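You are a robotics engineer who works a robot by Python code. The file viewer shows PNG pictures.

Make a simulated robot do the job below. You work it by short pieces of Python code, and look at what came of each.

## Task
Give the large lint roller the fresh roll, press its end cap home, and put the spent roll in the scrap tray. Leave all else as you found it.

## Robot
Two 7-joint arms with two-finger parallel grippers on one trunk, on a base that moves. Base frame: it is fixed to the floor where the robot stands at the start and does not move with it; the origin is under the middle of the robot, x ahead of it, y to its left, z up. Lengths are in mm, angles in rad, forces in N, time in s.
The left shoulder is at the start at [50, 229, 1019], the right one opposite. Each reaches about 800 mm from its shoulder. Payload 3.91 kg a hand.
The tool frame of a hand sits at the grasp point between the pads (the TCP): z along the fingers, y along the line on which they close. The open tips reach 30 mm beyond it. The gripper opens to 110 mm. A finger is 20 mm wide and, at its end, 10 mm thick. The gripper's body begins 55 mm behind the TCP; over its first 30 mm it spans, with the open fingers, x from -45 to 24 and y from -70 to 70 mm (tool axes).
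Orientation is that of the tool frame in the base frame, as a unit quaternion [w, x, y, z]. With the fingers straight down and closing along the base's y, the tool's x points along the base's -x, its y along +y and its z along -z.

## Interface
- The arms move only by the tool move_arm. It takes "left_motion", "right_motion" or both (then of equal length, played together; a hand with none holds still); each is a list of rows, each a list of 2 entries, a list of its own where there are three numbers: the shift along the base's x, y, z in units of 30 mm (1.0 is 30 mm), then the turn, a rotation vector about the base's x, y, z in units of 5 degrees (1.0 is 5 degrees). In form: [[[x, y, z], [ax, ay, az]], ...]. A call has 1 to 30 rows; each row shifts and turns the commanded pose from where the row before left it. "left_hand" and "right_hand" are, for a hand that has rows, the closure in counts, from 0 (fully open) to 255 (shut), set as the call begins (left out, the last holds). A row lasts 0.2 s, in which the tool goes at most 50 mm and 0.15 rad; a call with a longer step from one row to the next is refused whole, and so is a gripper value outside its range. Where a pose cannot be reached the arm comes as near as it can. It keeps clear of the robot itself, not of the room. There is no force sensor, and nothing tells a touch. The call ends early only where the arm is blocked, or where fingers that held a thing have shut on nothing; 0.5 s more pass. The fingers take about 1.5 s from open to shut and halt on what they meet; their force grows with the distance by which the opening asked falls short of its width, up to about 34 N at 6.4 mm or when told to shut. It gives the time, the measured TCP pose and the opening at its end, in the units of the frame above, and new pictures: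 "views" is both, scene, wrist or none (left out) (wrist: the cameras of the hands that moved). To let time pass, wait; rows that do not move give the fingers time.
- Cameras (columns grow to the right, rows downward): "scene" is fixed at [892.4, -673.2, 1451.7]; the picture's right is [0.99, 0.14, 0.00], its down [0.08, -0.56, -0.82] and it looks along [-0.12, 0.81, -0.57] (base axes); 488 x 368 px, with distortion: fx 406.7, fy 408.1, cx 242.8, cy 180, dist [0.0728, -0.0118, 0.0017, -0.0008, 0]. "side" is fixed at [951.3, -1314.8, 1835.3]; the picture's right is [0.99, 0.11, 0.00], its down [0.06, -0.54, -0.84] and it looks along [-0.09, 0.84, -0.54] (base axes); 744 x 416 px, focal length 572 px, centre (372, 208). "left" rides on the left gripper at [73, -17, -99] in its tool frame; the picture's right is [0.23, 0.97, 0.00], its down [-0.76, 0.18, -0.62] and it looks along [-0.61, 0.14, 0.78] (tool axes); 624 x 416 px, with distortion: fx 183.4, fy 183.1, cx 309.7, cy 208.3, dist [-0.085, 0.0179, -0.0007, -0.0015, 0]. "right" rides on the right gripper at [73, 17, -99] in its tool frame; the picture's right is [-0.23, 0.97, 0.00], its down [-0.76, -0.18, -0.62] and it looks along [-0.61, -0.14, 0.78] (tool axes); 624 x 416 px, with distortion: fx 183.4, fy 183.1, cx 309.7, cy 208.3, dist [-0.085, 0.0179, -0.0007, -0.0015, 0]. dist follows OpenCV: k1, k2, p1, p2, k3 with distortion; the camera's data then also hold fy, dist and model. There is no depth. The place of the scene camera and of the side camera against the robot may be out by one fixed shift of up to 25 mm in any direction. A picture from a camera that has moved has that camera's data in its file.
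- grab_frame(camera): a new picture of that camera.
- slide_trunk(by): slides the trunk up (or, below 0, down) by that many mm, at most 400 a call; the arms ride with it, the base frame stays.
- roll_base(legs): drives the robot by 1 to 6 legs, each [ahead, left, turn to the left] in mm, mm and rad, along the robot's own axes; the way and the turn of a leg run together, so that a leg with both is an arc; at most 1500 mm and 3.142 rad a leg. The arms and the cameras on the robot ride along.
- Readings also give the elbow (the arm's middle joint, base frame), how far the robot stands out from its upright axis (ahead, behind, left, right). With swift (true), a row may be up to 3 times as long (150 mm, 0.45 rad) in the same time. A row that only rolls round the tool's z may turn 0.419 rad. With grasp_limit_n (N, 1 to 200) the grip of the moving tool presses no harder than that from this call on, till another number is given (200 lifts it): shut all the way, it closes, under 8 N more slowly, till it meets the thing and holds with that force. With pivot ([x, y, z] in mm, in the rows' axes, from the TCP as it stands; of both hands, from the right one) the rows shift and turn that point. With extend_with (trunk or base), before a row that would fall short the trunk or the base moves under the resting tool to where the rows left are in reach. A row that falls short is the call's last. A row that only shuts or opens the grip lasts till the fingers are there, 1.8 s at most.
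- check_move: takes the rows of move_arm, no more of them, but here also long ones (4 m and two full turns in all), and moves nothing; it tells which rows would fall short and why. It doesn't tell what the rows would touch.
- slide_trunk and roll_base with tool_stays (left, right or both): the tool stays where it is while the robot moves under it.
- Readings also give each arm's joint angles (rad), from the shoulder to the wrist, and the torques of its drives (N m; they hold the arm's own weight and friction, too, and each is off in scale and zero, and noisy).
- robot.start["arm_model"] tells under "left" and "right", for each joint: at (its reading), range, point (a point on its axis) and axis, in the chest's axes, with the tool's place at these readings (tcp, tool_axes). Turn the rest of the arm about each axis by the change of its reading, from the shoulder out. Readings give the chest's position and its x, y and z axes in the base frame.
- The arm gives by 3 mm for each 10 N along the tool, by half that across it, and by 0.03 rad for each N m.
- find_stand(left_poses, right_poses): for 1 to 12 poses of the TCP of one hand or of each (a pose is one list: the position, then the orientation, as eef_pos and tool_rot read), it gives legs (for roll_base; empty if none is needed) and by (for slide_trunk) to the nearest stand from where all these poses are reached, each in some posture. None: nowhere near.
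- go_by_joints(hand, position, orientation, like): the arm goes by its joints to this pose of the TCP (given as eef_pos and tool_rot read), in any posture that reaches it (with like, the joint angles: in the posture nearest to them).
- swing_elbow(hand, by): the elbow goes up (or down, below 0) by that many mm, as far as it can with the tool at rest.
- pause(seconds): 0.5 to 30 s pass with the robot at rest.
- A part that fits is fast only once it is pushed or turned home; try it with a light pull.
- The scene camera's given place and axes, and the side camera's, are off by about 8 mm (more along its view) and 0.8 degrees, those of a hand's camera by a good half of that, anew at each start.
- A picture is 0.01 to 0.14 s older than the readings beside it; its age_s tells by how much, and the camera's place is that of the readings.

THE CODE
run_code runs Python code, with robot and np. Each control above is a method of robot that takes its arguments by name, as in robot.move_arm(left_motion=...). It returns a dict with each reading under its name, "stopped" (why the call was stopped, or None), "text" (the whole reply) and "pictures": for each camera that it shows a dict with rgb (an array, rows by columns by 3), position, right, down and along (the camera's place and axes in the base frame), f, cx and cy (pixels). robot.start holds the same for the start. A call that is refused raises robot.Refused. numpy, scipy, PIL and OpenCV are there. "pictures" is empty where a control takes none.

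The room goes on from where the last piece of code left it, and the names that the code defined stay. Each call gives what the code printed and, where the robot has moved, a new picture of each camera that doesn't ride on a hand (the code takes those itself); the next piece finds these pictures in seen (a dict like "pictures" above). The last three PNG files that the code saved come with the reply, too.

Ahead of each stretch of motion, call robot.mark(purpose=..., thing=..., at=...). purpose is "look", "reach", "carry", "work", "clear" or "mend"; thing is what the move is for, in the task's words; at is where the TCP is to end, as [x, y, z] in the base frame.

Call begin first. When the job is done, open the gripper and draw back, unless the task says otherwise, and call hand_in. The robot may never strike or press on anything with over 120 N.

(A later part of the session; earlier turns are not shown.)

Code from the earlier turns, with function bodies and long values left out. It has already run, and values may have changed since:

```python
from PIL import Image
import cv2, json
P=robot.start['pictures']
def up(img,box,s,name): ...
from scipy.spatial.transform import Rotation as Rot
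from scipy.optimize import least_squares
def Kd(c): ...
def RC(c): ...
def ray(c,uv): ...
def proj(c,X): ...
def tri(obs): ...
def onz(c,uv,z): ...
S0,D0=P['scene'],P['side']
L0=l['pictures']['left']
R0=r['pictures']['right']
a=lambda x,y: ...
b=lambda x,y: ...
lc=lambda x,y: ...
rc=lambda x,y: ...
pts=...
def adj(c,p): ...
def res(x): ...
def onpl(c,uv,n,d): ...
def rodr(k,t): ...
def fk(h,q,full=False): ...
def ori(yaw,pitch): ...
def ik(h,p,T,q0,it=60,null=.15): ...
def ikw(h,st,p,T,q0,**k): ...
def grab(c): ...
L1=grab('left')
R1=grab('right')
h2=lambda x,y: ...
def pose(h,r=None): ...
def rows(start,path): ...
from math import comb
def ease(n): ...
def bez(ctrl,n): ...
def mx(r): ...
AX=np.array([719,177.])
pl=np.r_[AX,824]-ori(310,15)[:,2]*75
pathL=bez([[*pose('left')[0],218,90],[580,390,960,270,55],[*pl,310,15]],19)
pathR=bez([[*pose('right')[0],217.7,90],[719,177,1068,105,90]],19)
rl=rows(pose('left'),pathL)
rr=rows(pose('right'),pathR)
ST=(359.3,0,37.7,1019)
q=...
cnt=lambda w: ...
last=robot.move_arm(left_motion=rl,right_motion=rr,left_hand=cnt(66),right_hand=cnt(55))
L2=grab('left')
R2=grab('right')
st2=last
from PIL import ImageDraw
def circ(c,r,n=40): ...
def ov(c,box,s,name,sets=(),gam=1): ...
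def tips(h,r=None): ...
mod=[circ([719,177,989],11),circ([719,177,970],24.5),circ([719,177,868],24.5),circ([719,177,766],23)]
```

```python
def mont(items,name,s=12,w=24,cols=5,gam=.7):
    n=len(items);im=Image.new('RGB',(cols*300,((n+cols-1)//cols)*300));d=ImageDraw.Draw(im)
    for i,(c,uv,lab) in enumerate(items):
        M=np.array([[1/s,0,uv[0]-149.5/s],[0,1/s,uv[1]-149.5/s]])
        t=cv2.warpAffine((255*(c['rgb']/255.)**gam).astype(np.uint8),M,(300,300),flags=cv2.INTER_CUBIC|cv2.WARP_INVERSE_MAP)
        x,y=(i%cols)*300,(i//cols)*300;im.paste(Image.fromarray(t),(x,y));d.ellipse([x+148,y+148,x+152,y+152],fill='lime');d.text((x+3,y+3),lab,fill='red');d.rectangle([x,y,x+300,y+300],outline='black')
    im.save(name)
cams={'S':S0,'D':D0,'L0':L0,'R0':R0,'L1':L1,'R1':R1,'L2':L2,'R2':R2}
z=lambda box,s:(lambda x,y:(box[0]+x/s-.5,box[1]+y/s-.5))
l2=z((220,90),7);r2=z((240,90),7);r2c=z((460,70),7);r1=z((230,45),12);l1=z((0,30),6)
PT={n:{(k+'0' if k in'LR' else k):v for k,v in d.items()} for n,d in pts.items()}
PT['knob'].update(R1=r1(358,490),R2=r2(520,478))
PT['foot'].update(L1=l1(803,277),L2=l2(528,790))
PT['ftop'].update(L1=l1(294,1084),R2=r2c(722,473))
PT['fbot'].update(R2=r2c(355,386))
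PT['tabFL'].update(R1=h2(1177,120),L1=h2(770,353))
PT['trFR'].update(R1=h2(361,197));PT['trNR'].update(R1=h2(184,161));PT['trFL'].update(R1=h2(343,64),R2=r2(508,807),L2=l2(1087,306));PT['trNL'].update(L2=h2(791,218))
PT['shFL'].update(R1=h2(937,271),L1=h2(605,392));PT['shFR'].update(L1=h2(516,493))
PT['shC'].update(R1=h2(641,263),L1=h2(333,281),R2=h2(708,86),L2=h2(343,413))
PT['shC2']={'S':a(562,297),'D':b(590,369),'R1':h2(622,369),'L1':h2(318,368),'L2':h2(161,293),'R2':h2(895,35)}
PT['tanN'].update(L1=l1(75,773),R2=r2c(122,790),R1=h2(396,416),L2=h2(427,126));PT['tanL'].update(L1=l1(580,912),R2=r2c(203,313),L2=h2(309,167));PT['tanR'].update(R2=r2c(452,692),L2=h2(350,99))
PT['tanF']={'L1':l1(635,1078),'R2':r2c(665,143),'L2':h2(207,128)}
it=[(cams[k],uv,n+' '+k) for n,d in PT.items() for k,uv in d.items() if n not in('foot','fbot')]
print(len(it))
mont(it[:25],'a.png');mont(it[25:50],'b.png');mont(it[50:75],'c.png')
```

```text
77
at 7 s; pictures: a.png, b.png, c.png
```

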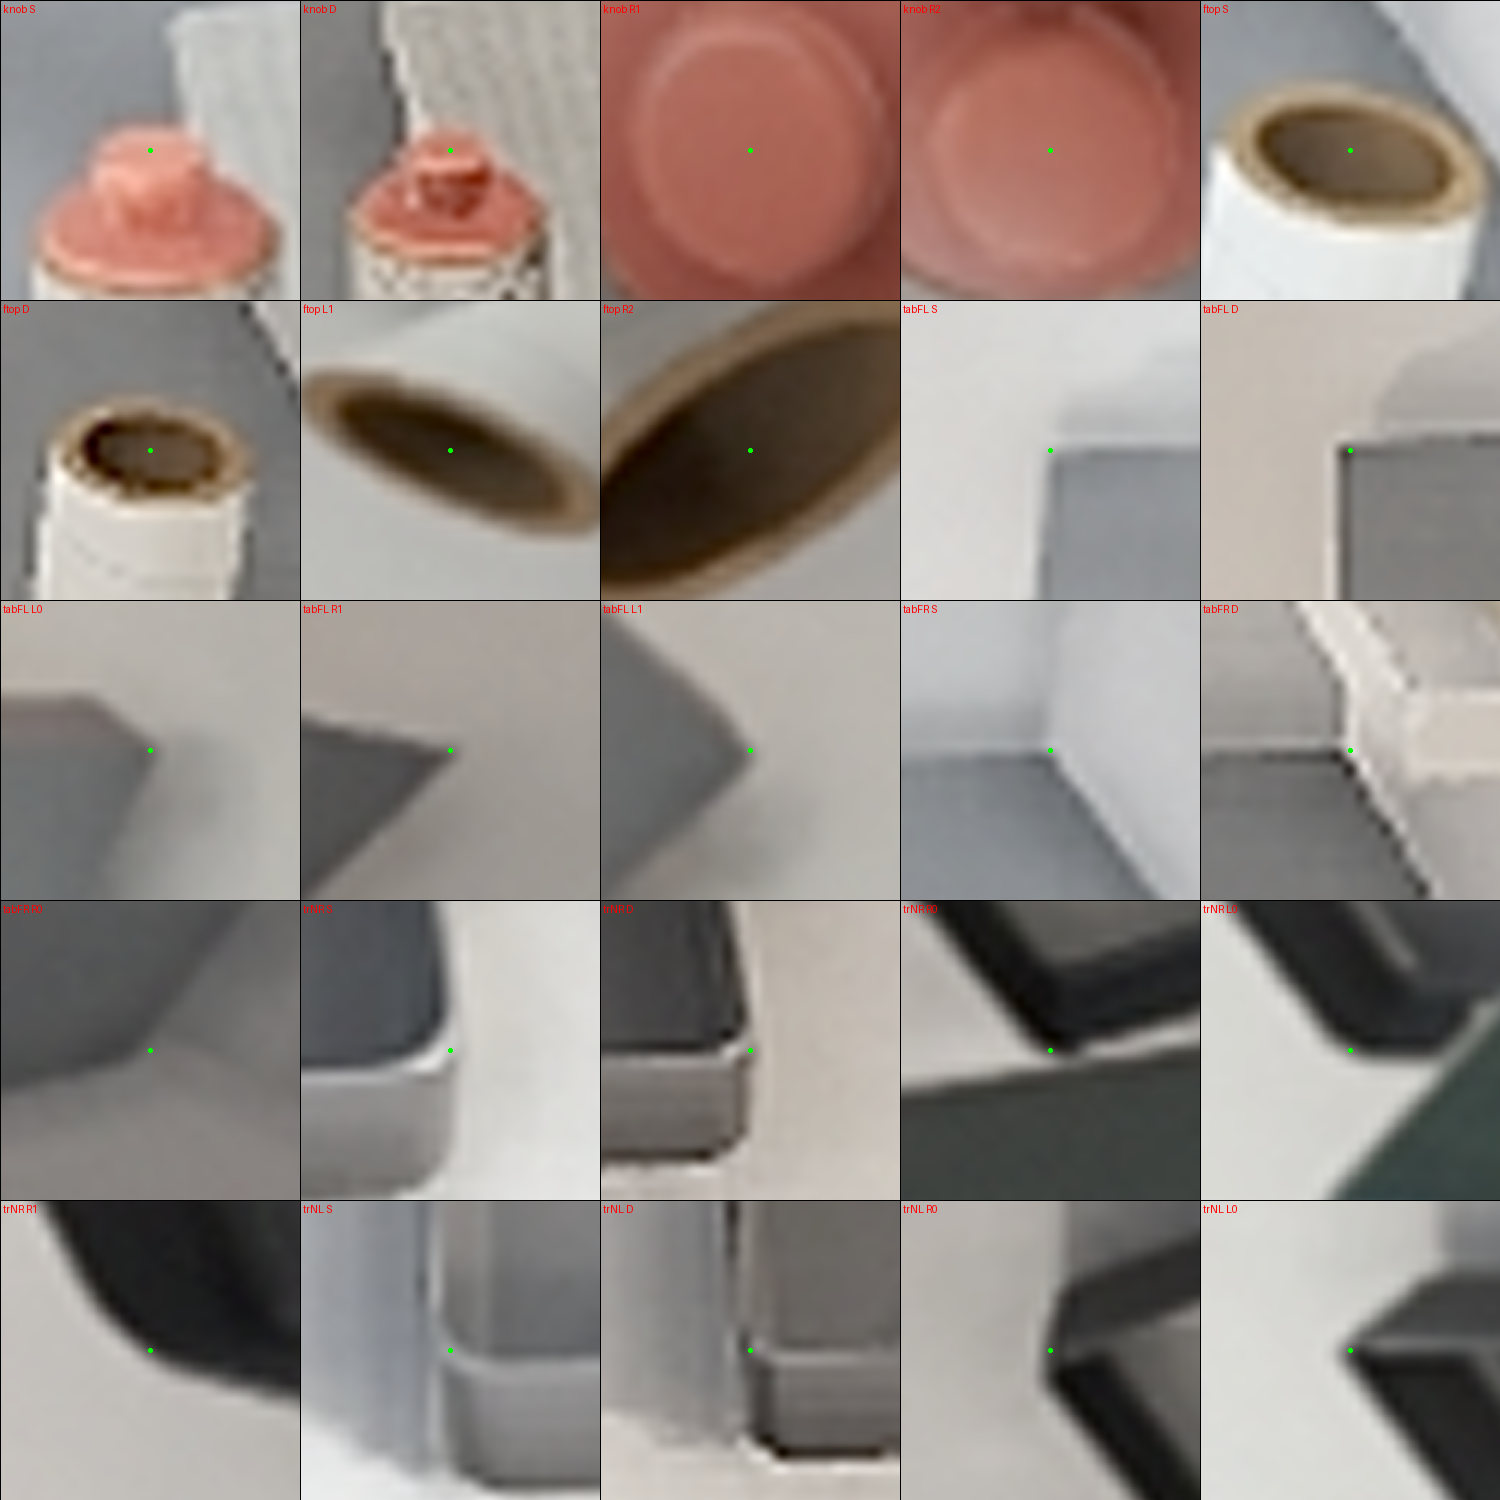

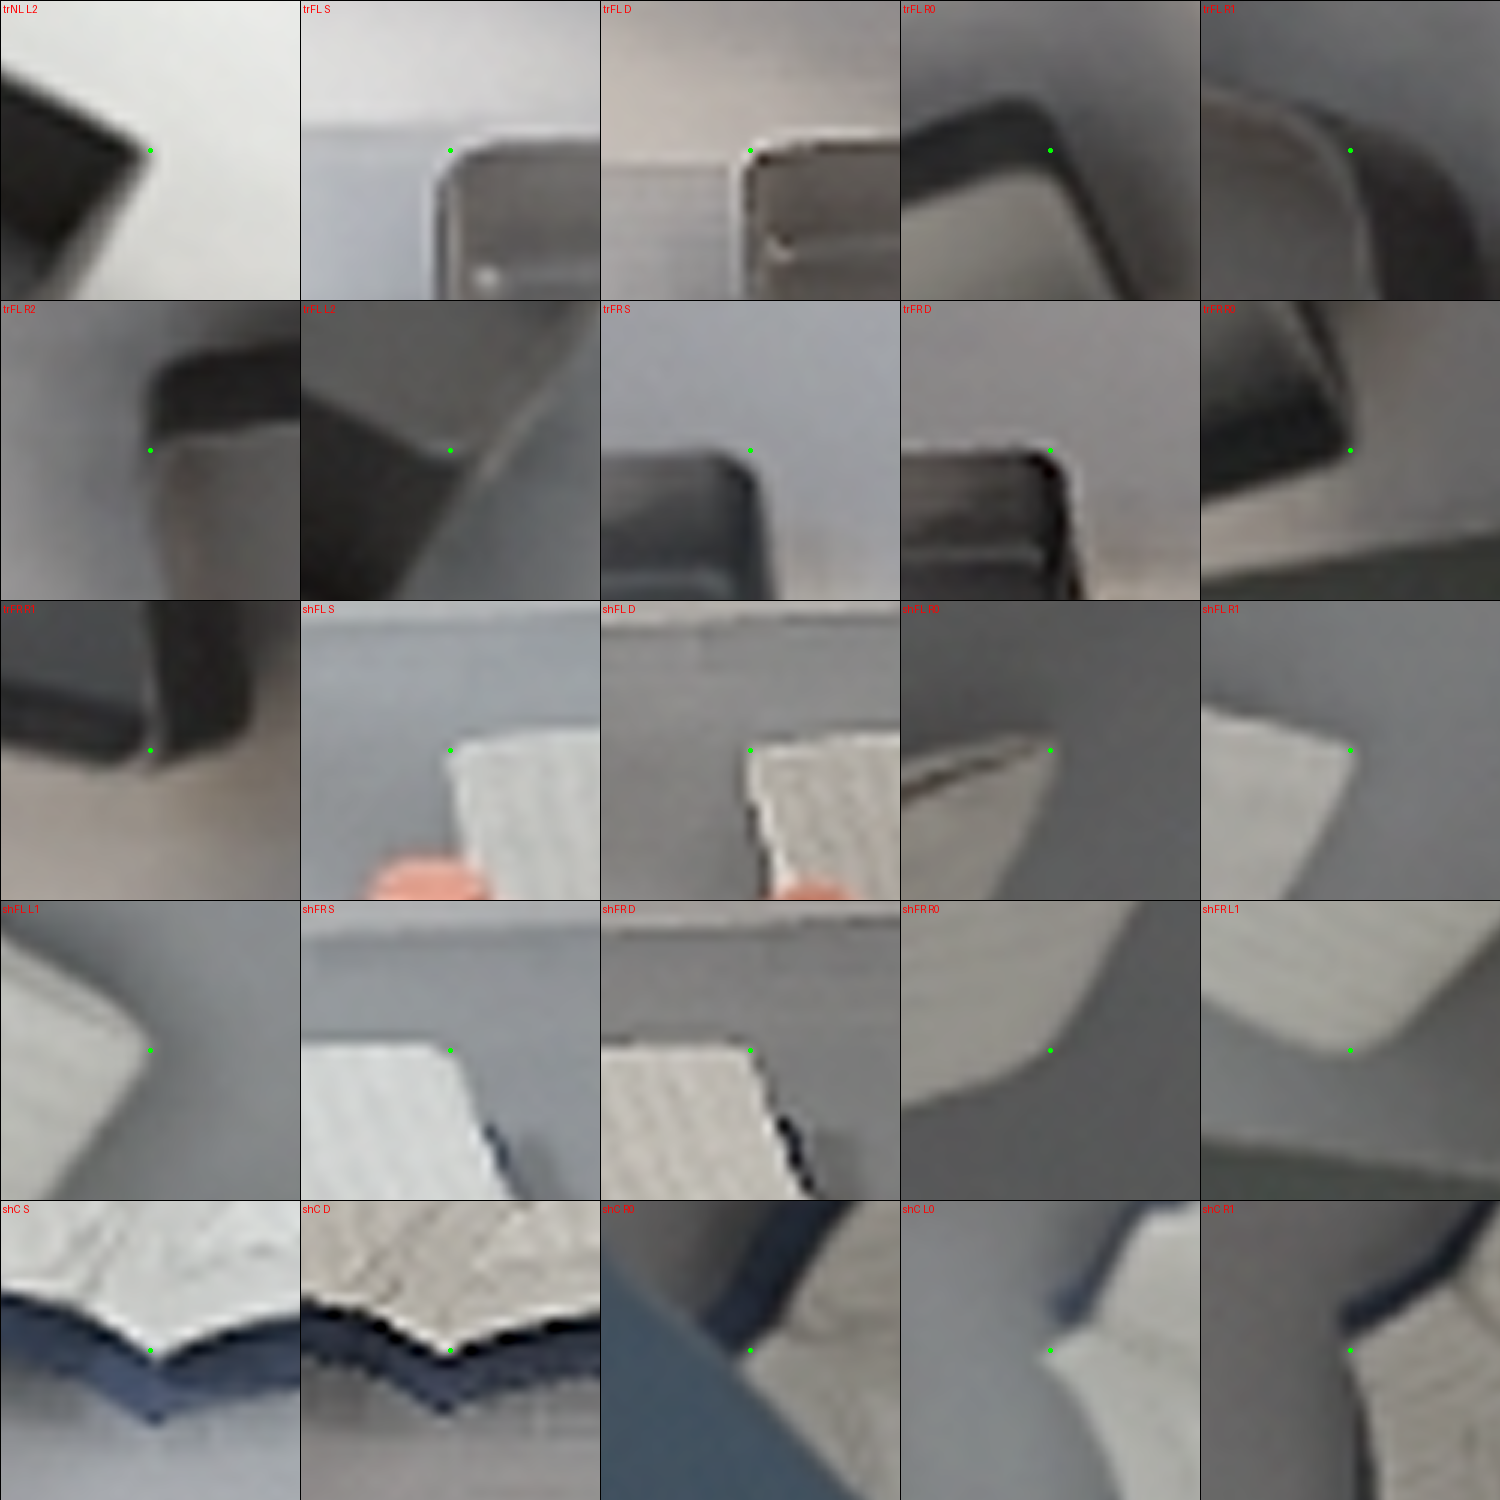

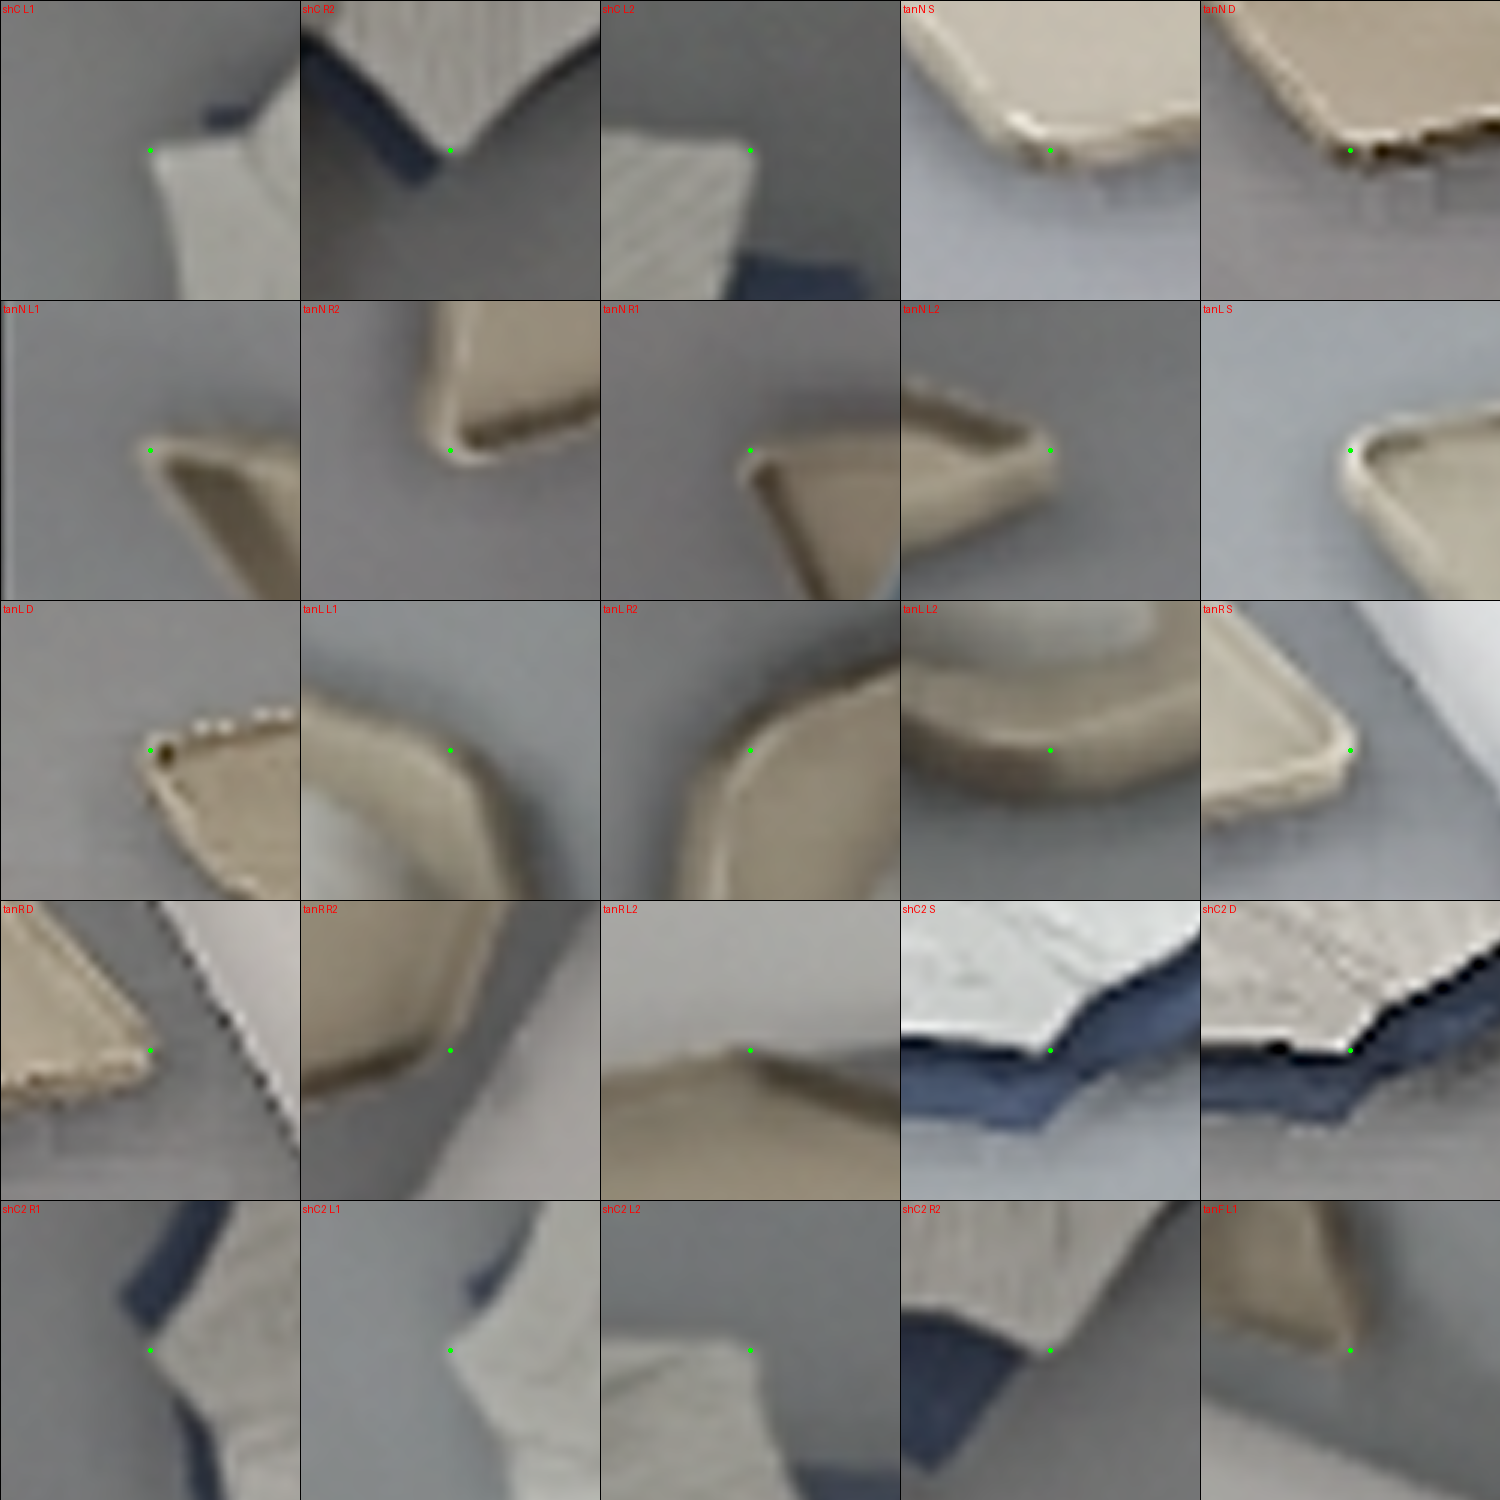

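```python
ov(L1,(200,150,410,240),7,'a.png',[],.7);ov(R1,(210,140,420,230),7,'b.png',[],.7)
ov(R2,(220,10,340,130),9,'c.png',[tips('left')],.7)
```

```text
at 7 s; pictures: a.png, b.png, c.png
```

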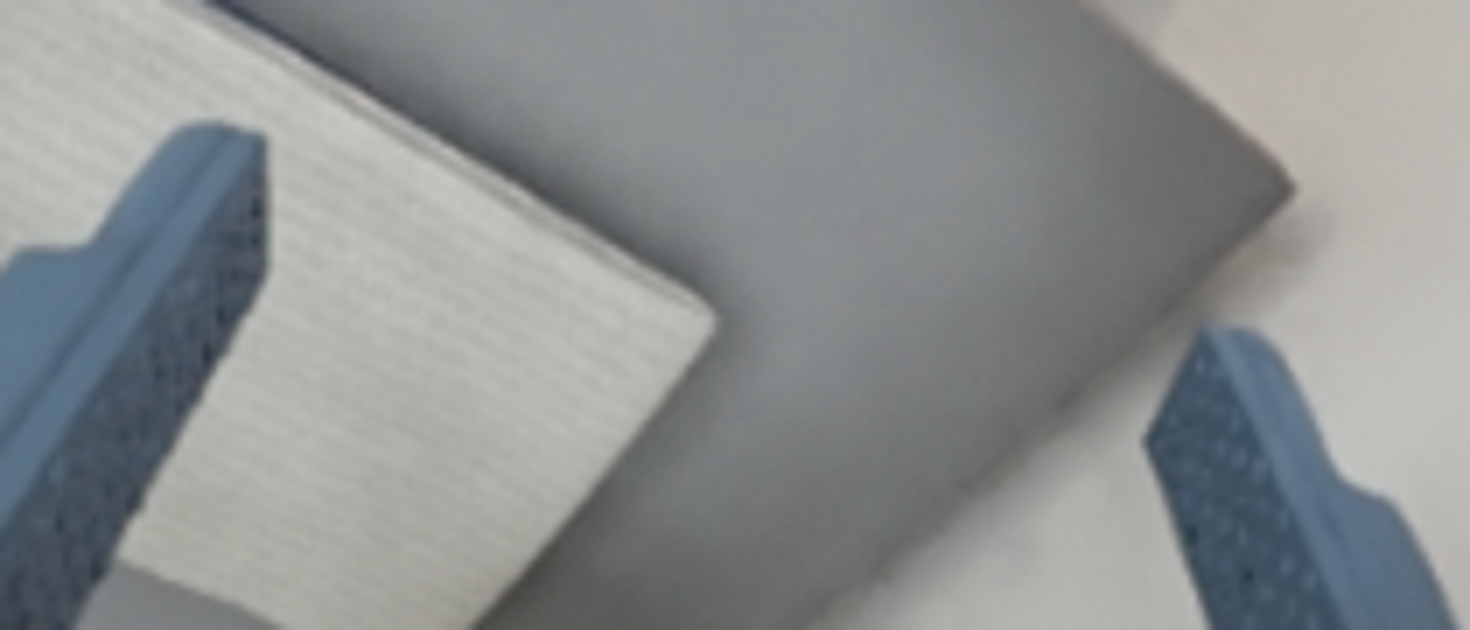

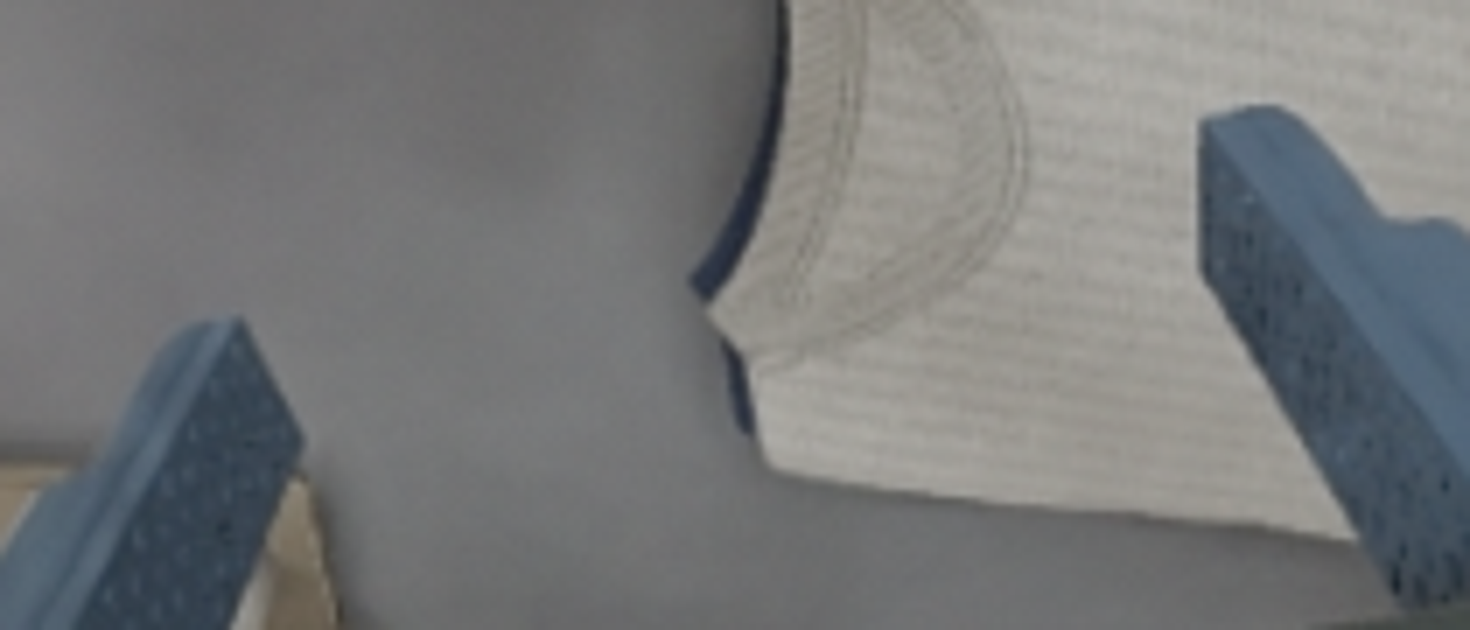

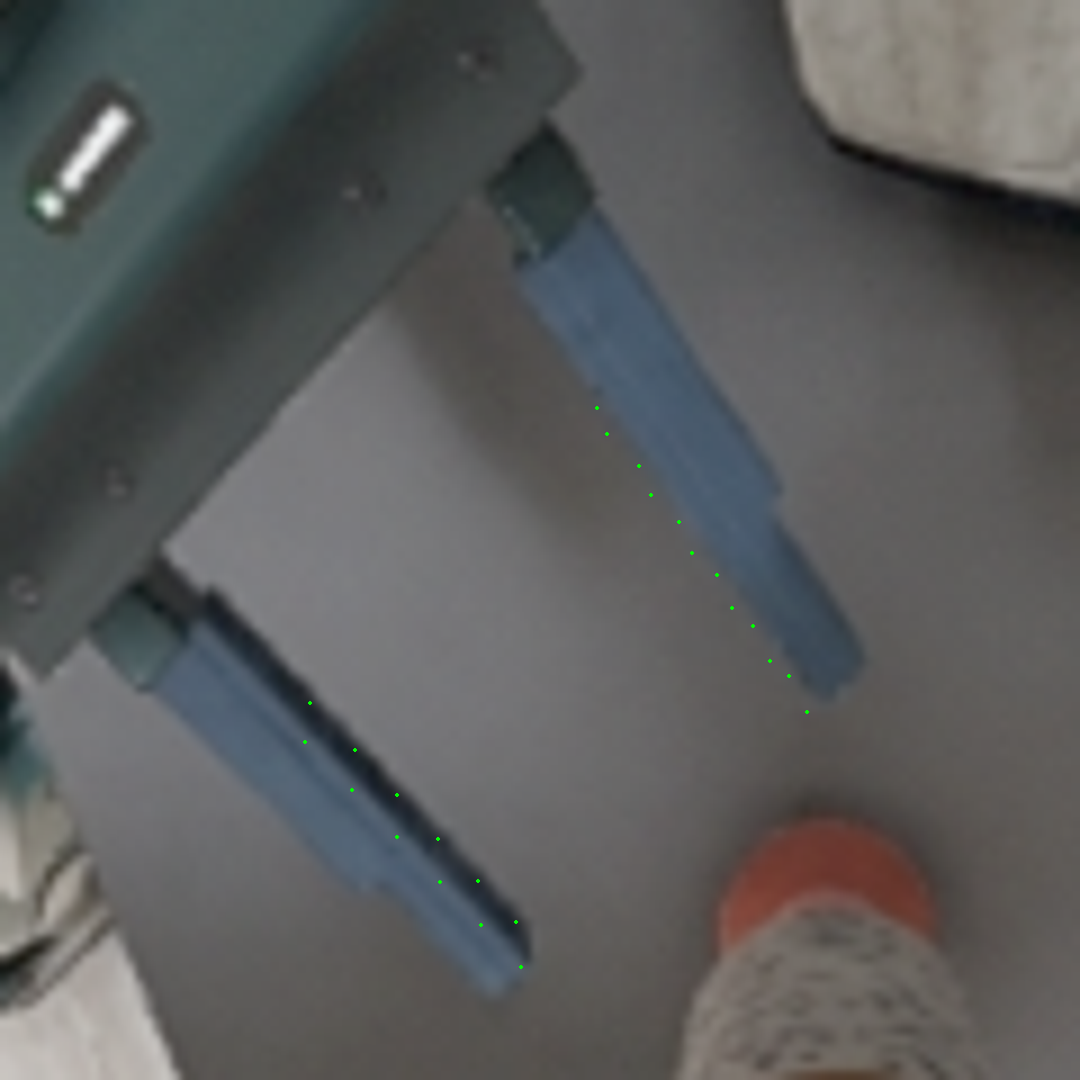

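```python
def adjc(c,p):
    d=dict(c);M=RC(c);d['position']=np.array(c['position'])+M.T@p[:3]
    d['right'],d['down'],d['along']=Rot.from_rotvec(p[3:6]).as_matrix().T@M;return d
def totool(c,h,r):
    p,T=pose(h,r);d=dict(c);d['position']=T.T@(np.array(c['position'])-p);d['right'],d['down'],d['along']=RC(c)@T;return d
LT=totool(L2,'left',st2);RT=totool(R2,'right',st2)
for c in(LT,totool(P['left'],'left',robot.start),RT,totool(P['right'],'right',robot.start)):print(c['position'],RC(c).round(4).ravel().tolist())
fa=z((200,150),7);fb=z((210,140),7)
FT={'L':[((10,-55,30),fa(267,133)),((-10,-55,30),fa(270,275)),((10,55,30),fa(1207,320)),((-10,55,30),fa(1143,441)),((10,-32.9,30),l2(324,592)),((10,32.9,30),l2(895,707)),((-10,32.9,30),l2(843,832))],
'R':[((10,-55,30),fb(240,313)),((-10,-55,30),fb(306,442)),((10,55,30),fb(1200,119)),((-10,55,30),fb(1199,272)),((10,-27.6,30),r2(247,621)),((-10,-27.6,30),r2(297,757)),((10,27.6,30),r2(738,518))]}
SG={'knob':.5,'ftop':.5,'foot':1,'fbot':1.5,'tabFL':.5,'shC':.4,'shC2':.4,'shFL':.6}
names=list(PT);hv=[k for k in cams if k[0] in'LR']
X0=np.array([tri([(cams[k],uv) for k,uv in PT[n].items()])[0] for n in names])
def unpack(x):
    cp=x[:24].reshape(4,6).copy();sh=x[24:27];pv=x[27:27+6*len(hv)].reshape(-1,6);X=dict(zip(names,x[27+6*len(hv):].reshape(-1,3)))
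    C={'S':adj(S0,cp[0]+np.r_[sh,0,0,0]),'D':adj(D0,cp[1]+np.r_[sh,0,0,0])}
    for k,p in zip(hv,pv):C[k]=adj(adjc(cams[k],cp[2 if k[0]=='L' else 3]),p)
    return cp,sh,pv,X,C
def res(x):
    cp,sh,pv,X,C=unpack(x)
    out=[cp[:2,:3].ravel()/7,cp[:2,3:].ravel()/.010,cp[2:,:3].ravel()/5,cp[2:,3:].ravel()/.008,sh/12,pv[:,:3].ravel()/.5,pv[:,3:].ravel()/.0015]
    for n in names:
        for k,uv in PT[n].items(): out.append((proj(C[k],X[n])[0]-uv)/SG.get(n,.9))
    for k,c,p in(('L',LT,cp[2]),('R',RT,cp[3])):
        cc=adjc(c,p)
        for Y,uv in FT[k]:out.append((proj(cc,Y)[0]-uv)/.4)
    out.append((X['knob']-X['foot'])[:2]/.5);out.append((X['ftop']-X['fbot'])[:2]/.5)
    out.append([X['tabFL'][2]-X['tabFR'][2],(X['foot'][2]-3-X['tabFL'][2])/2,(X['fbot'][2]-3-X['tabFL'][2])/2])
    out.append([X[k][2]-X['trNR'][2] for k in('trNL','trFL','trFR')])
    out.append([X[k][2]-X['tanN'][2] for k in('tanL','tanR','tanF')])
    return np.concatenate(out)
s=least_squares(res,np.r_[np.zeros(27+6*len(hv)),X0.ravel()],x_scale='jac',loss='soft_l1',f_scale=2)
cp,sh,pv,XX,CC=unpack(s.x);print(s.cost,cp[:,:3],cp[:,3:]*1000,sh,pv[:,:3],pv[:,3:]*1000,sep='\n')
for n in names:print(n,XX[n].round(1),{k:(proj(CC[k],XX[n])[0]-uv).round(1).tolist() for k,uv in PT[n].items()})
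for k,c,p in(('L',LT,cp[2]),('R',RT,cp[3])):print([(proj(adjc(c,p),Y)[0]-uv).round(1).tolist() for Y,uv in FT[k]])
```

```text
[ 70.85 -17.23 -99.29] [0.2279, 0.9737, -0.0029, -0.7636, 0.1769, -0.621, -0.6042, 0.1437, 0.7838]
[ 73.1 -16.5 -98.2] [0.2283, 0.9736, 0.0004, -0.7616, 0.1788, -0.6228, -0.6065, 0.1419, 0.7824]
[ 73.61  17.19 -99.08] [-0.227, 0.9739, -0.002, -0.76, -0.1784, -0.625, -0.609, -0.1403, 0.7807]
[  73.24   18.25 -100.1 ] [-0.2253, 0.9743, -0.0004, -0.762, -0.1765, -0.623, -0.6071, -0.1401, 0.7822]
79.95780996348118
[[  1.76   7.54  -3.69]
 [  1.34  -8.27   1.89]
 [  4.12 -10.    -4.32]
 [ -0.92  -0.01   0.56]]
[[-1.14  0.23  0.56]
 [-3.79 -1.13  9.6 ]
 [-0.76 -3.41 -0.08]
 [-0.11 -5.27 -2.22]]
[ 9.78 -1.42 -5.1 ]
[[ 0.03 -0.04  0.1 ]
 [ 0.31 -0.2   0.24]
 [ 0.5  -0.12 -0.1 ]
 [-0.51  0.04  0.05]
 [-0.54  0.38 -0.45]
 [ 0.14 -0.04  0.14]]
[[ 0.37 -0.35 -0.26]
 [-0.56 -2.27 -0.3 ]
 [-0.15 -0.77 -0.21]
 [-0.16  1.35  0.74]
 [ 0.14  0.43  0.17]
 [ 0.75 -0.27 -1.56]]
knob [722.2 177.  984.7] {'S': [0.4, 0.0], 'D': [0.0, 0.1], 'R1': [-0.0, -0.2], 'R2': [-0.1, 0.1]}
foot [722.2 176.8 759.8] {'S': [0.1, -0.7], 'D': [0.6, -0.3], 'L0': [0.3, 0.1], 'L1': [0.1, 0.3], 'L2': [-0.2, 0.5]}
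ftop [1161.7  185.8  864. ] {'S': [0.2, -0.0], 'D': [0.2, -0.2], 'L1': [0.5, 0.3], 'R2': [-0.1, 0.6]}
fbot [1161.8  185.7  760.5] {'S': [-1.0, -0.8], 'D': [-0.3, -0.3], 'R2': [-1.2, -0.9]}
tabFL [426.5 733.3 756.9] {'S': [-0.1, 0.3], 'D': [-0.5, -0.3], 'L0': [0.3, 0.0], 'R1': [-0.1, -0.2], 'L1': [-0.5, 0.4]}
tabFR [1107.2  901.7  756.9] {'S': [-0.3, 0.1], 'D': [0.1, -0.3], 'R0': [-0.1, 0.1]}
trNR [ 880.1 -187.5  792.2] {'S': [-0.1, 0.2], 'D': [-0.5, -0.3], 'R0': [0.6, 0.5], 'L0': [0.5, 0.2], 'R1': [-0.5, 0.2]}
trNL [ 769.3 -209.   791.9] {'S': [-0.3, 0.0], 'D': [0.3, -0.2], 'R0': [0.3, 1.0], 'L0': [0.1, -0.8], 'L2': [0.3, -0.3]}
trFL [732.3 -31.2 792.4] {'S': [0.4, 0.1], 'D': [0.3, 0.1], 'R0': [0.4, 1.1], 'R1': [-0.1, -0.6], 'R2': [0.5, -0.3], 'L2': [0.2, 0.9]}
trFR [842.3 -11.1 792.6] {'S': [-0.7, 0.8], 'D': [-0.3, 0.5], 'R0': [0.5, 0.0], 'R1': [0.2, 0.7]}
shFL [634.7 617.5 789.9] {'S': [0.3, 0.1], 'D': [0.8, 0.5], 'R0': [0.3, -0.9], 'R1': [0.1, 0.2], 'L1': [-1.6, -0.5]}
shFR [894.2 686.5 792.1] {'S': [-0.3, -0.2], 'D': [0.1, -0.4], 'R0': [-0.5, 0.1], 'L1': [0.4, 0.1]}
shC [785.9 293.5 780.3] {'S': [0.2, -0.2], 'D': [-0.5, -0.1], 'R0': [-2.8, 3.3], 'L0': [-0.5, 0.3], 'R1': [0.3, -0.3], 'L1': [-0.2, 0.1], 'R2': [0.1, 0.1], 'L2': [-0.2, 0.6]}
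tanN [1170.2   37.8  767.7] {'S': [-0.4, -0.2], 'D': [0.7, 0.1], 'L1': [0.6, -1.3], 'R2': [0.3, 0.5], 'R1': [0.3, 0.5], 'L2': [0.4, -1.0]}
tanL [1092.3  201.3  768. ] {'S': [-0.0, 0.7], 'D': [-0.2, 0.7], 'L1': [0.2, 0.9], 'R2': [-0.8, 0.2], 'L2': [-0.7, -0.3]}
tanR [1271.8   87.7  767.9] {'S': [0.1, -0.1], 'D': [0.6, -0.2], 'R2': [-0.9, -0.5], 'L2': [-0.0, -0.2]}
shC2 [927.9 334.  778.8] {'S': [-0.3, -0.1], 'D': [-0.0, 0.3], 'R1': [0.2, 0.0], 'L1': [-0.4, -0.3], 'L2': [0.3, 0.0], 'R2': [0.4, -0.4]}
tanF [1198.2  249.5  767.5] {'L1': [-0.6, -0.1], 'R2': [-0.3, 0.1], 'L2': [-0.7, -0.0]}
[[0.0, -0.5], [-0.2, 0.9], [0.1, -0.2], [-0.1, 0.3], [0.8, -0.4], [0.1, -0.6], [-0.3, 0.1]]
[[-0.1, 0.3], [0.3, 0.7], [-0.3, -0.6], [-0.1, 0.5], [0.1, -0.5], [0.9, -0.0], [-0.8, -0.3]]
at 7 s; pictures: none, as the robot has not moved
```

```python
LT['position']=np.array([73,-17,-99.]);RT['position']=np.array([73,17,-99.])
LT['right'],LT['down'],LT['along']=np.array([[.2272,.9738,0],[-.7617,.1777,-.623],[-.6068,.1415,.7822]])
RT['right'],RT['down'],RT['along']=np.array([[-.2272,.9738,0],[-.7617,-.1777,-.623],[-.6068,-.1415,.7822]])
del PT['shC']['R0']
_res=res
def res2(x):
    r=_res(x);r[27:27+3*len(hv)]*=.5;return r
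s=least_squares(res2,s.x,x_scale='jac',loss='soft_l1',f_scale=2)
cp,sh,pv,XX,CC=unpack(s.x);print(s.cost,cp[:,:3],cp[:,3:]*1000,sh,pv[:,:3],pv[:,3:]*1000,sep='\n')
for n in names[:6]:print(n,XX[n].round(1))
def cal(c,k): 
    return adjc(c,cp[2]) if k=='left' else adjc(c,cp[3]) if k=='right' else adj(c,cp[0 if k=='scene' else 1]+np.r_[sh,0,0,0])
LTc=cal(LT,'left');RTc=cal(RT,'right')
def camtcp(c,CT):
    T=RC(c).T@RC(CT);return np.array(c['position'])-T@CT['position'],T
print(camtcp(L2,LT)[0],pose('left')[0],camtcp(CC['L2'],LTc)[0]);print(camtcp(R2,RT)[0],pose('right')[0],camtcp(CC['R2'],RTc)[0])
AX=XX['knob'][:2]
mod=[circ([*AX,984.5],11),circ([*AX,963],24.5),circ([*AX,860],24.5),circ([*AX,758],23),circ([*AX,967],22.5)]
A=ov(CC['S'],(195,120,245,220),12,None,mod);B=ov(CC['D'],(330,160,372,242),14,None,mod)
im=Image.new('RGB',(1200,1200));im.paste(A,(0,0));im.paste(B,(600,0));im.save('c.png')
ov(CC['L2'],(220,90,390,260),6,'a.png',[tips('left')]+mod,.7)
ov(CC['R2'],(270,90,360,180),10,'b.png',mod,.7)
```

```text
46.24884696390019
[[ 1.69  7.56 -3.8 ]
 [ 1.58 -8.68  1.67]
 [ 3.85 -8.17 -3.36]
 [-0.54 -0.18  0.33]]
[[-0.54 -0.14  1.2 ]
 [-3.24 -1.49 10.24]
 [ 2.37 -3.21  0.78]
 [-0.33 -5.43 -3.42]]
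[10.38 -2.14 -6.08]
[[-0.18 -0.18  0.28]
 [ 0.37 -0.02  0.56]
 [ 0.86 -0.32 -0.39]
 [-0.8   0.13 -0.04]
 [-0.42  0.54 -0.42]
 [ 0.11 -0.11  0.05]]
[[ 0.14 -0.04  0.04]
 [-0.36 -0.87  0.4 ]
 [-0.24 -0.35 -0.02]
 [ 0.07  0.61  0.41]
 [ 0.01 -0.09  0.08]
 [ 0.57 -0.06 -1.77]]
knob [722.2 176.9 983.9]
foot [722.2 176.8 759. ]
ftop [1162.1  186.2  863.1]
fbot [1162.2  186.2  760. ]
tabFL [426.4 733.2 756.6]
tabFR [1106.5  903.1  756.4]
[672.3  232.41 841.56] [672.7 232.  843.3] [671.9  232.95 841.15]
[ 719.54  179.5  1067.16] [ 719.3  179.1 1066.9] [ 719.52  179.44 1067.17]
at 7 s; pictures: c.png, a.png, b.png
```

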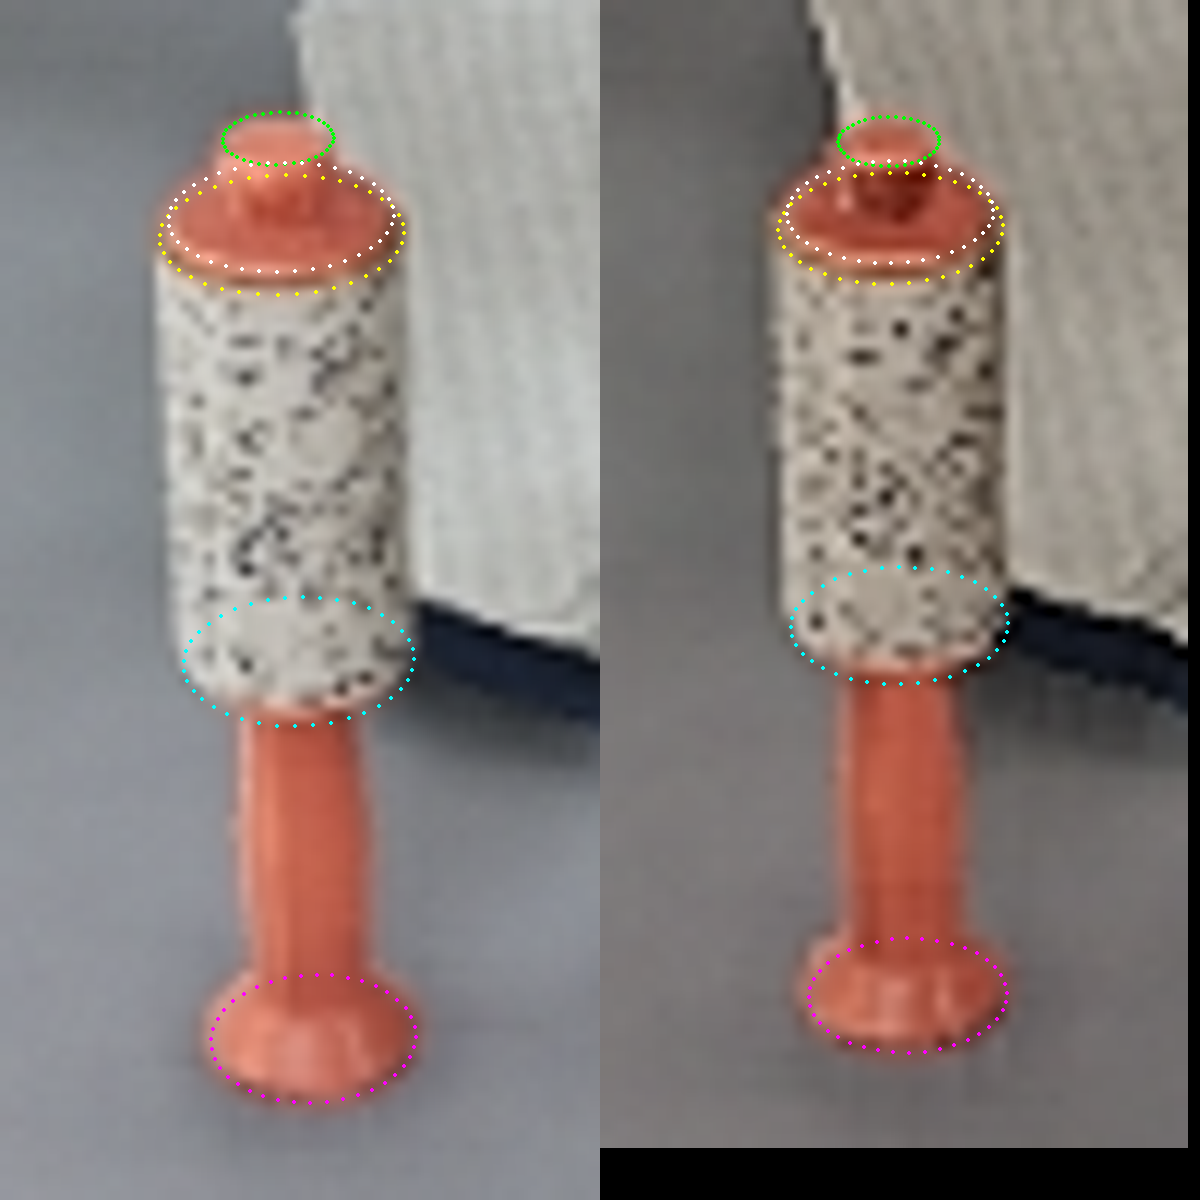

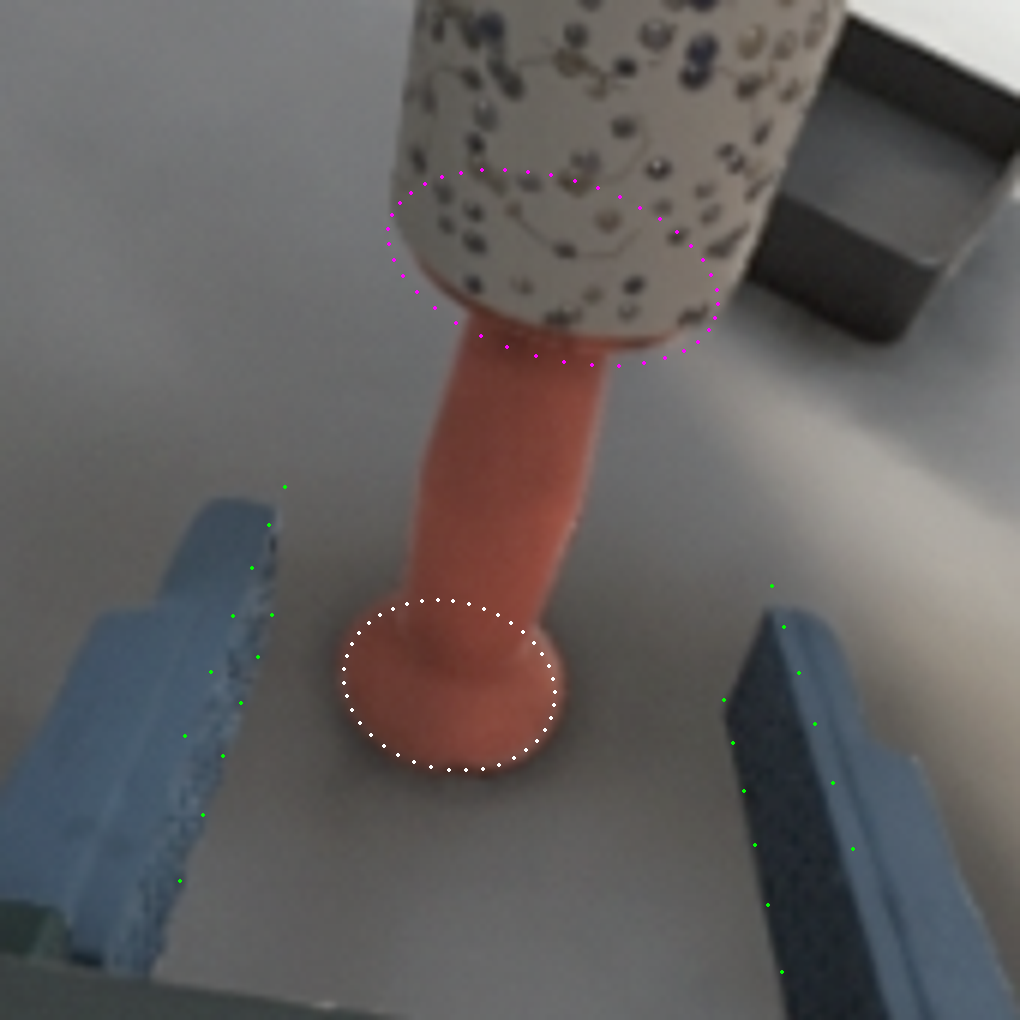

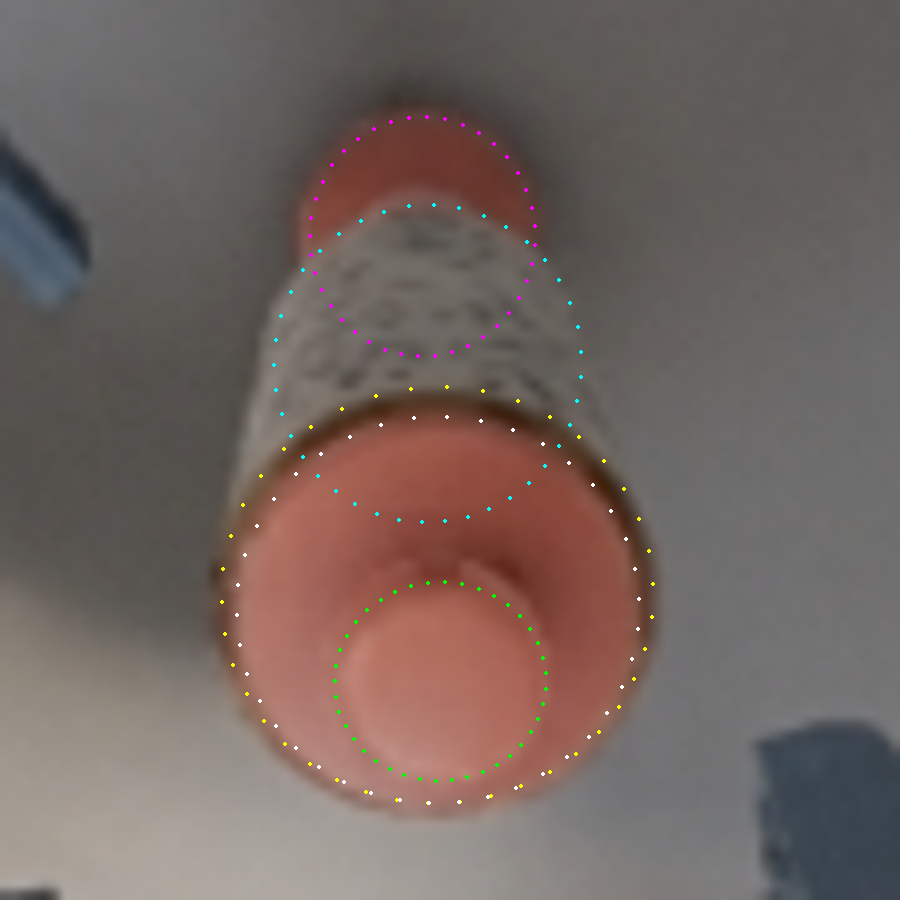

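```python
print(proj(CC['L2'],[[*AX,z_] for z_ in(790,800,810,820,830,840)])*6-np.array([220,90])*6)
def mv(h,path,hand=None,start=None,**k):
    global last
    r_=rows(start or pose(h),path);m=mx(r_);assert m[0]<50 and m[1]<.15,m
    kw={h+'_motion':r_}
    if hand is not None:kw[h+'_hand']=hand
    last=robot.move_arm(**kw,**k);rep();return last
def rep():
    print('t',last['t'],'stopped',last['stopped'],'chest',last['chest position'])
    for h in('left','right'):
        p,T=pose(h);print(' ',h,p,'yaw %.1f pitch %.1f roll %.1f'%(np.degrees(np.arctan2(T[0,1],-T[1,1]))%360,np.degrees(np.arctan2(-T[2,2],T[2,0])),np.degrees(np.arcsin(T[2,1]))),'w',last[h+'_gripper_width'],'tq',last[h+'_joint torques'])
def grip(h,c,**k):
    global last
    last=robot.move_arm(**{h+'_motion':[[[0,0,0],[0,0,0]]],h+'_hand':c},**k);rep()
gl=np.r_[AX,818]-ori(310,15)[:,2]*5
robot.mark(purpose='reach',thing='handle of the large lint roller',at=gl.tolist())
mv('left',bez([[*pose('left')[0],310,15],[*gl,310,15]],5))
L3=grab('left');R3=grab('right');print(gl,camtcp(L3,LT)[0],camtcp(R3,RT)[0])
mod=[circ([*AX,984],11.3),circ([*AX,965],25.3),circ([*AX,864],25.3),circ([*AX,758],24.5),circ([*AX,818],14)]
ov(cal(L3,'left'),(180,30,440,290),4,'a.png',[tips('left')]+mod,.7)
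ov(cal(R3,'right'),(250,60,380,190),8,'b.png',[tips('left')]+mod,.7)
```

```text
[[472.93 578.55]
 [481.93 542.62]
 [491.64 503.9 ]
 [502.14 462.1 ]
 [513.53 416.86]
 [525.9  367.8 ]]
t 8.4 stopped None chest [361.2, -0.5, 1019.6]
  left [721.  180.1 818.4] yaw 309.8 pitch 15.0 roll -0.2 w 65.7 tq [12.42, 0.94, 6.06, 2.15, 0.11, 0.37, -0.04]
  right [ 719.3  179.2 1067. ] yaw 105.2 pitch 90.0 roll 0.2 w 55.3 tq [10.52, 0.97, 4.86, -4.55, -0.11, 0.03, 0.15]
[719.15 180.64 819.29] [719.56 181.43 818.19] [ 719.54  179.57 1067.19]
at 8 s; pictures: scene, side, a.png, b.png
```

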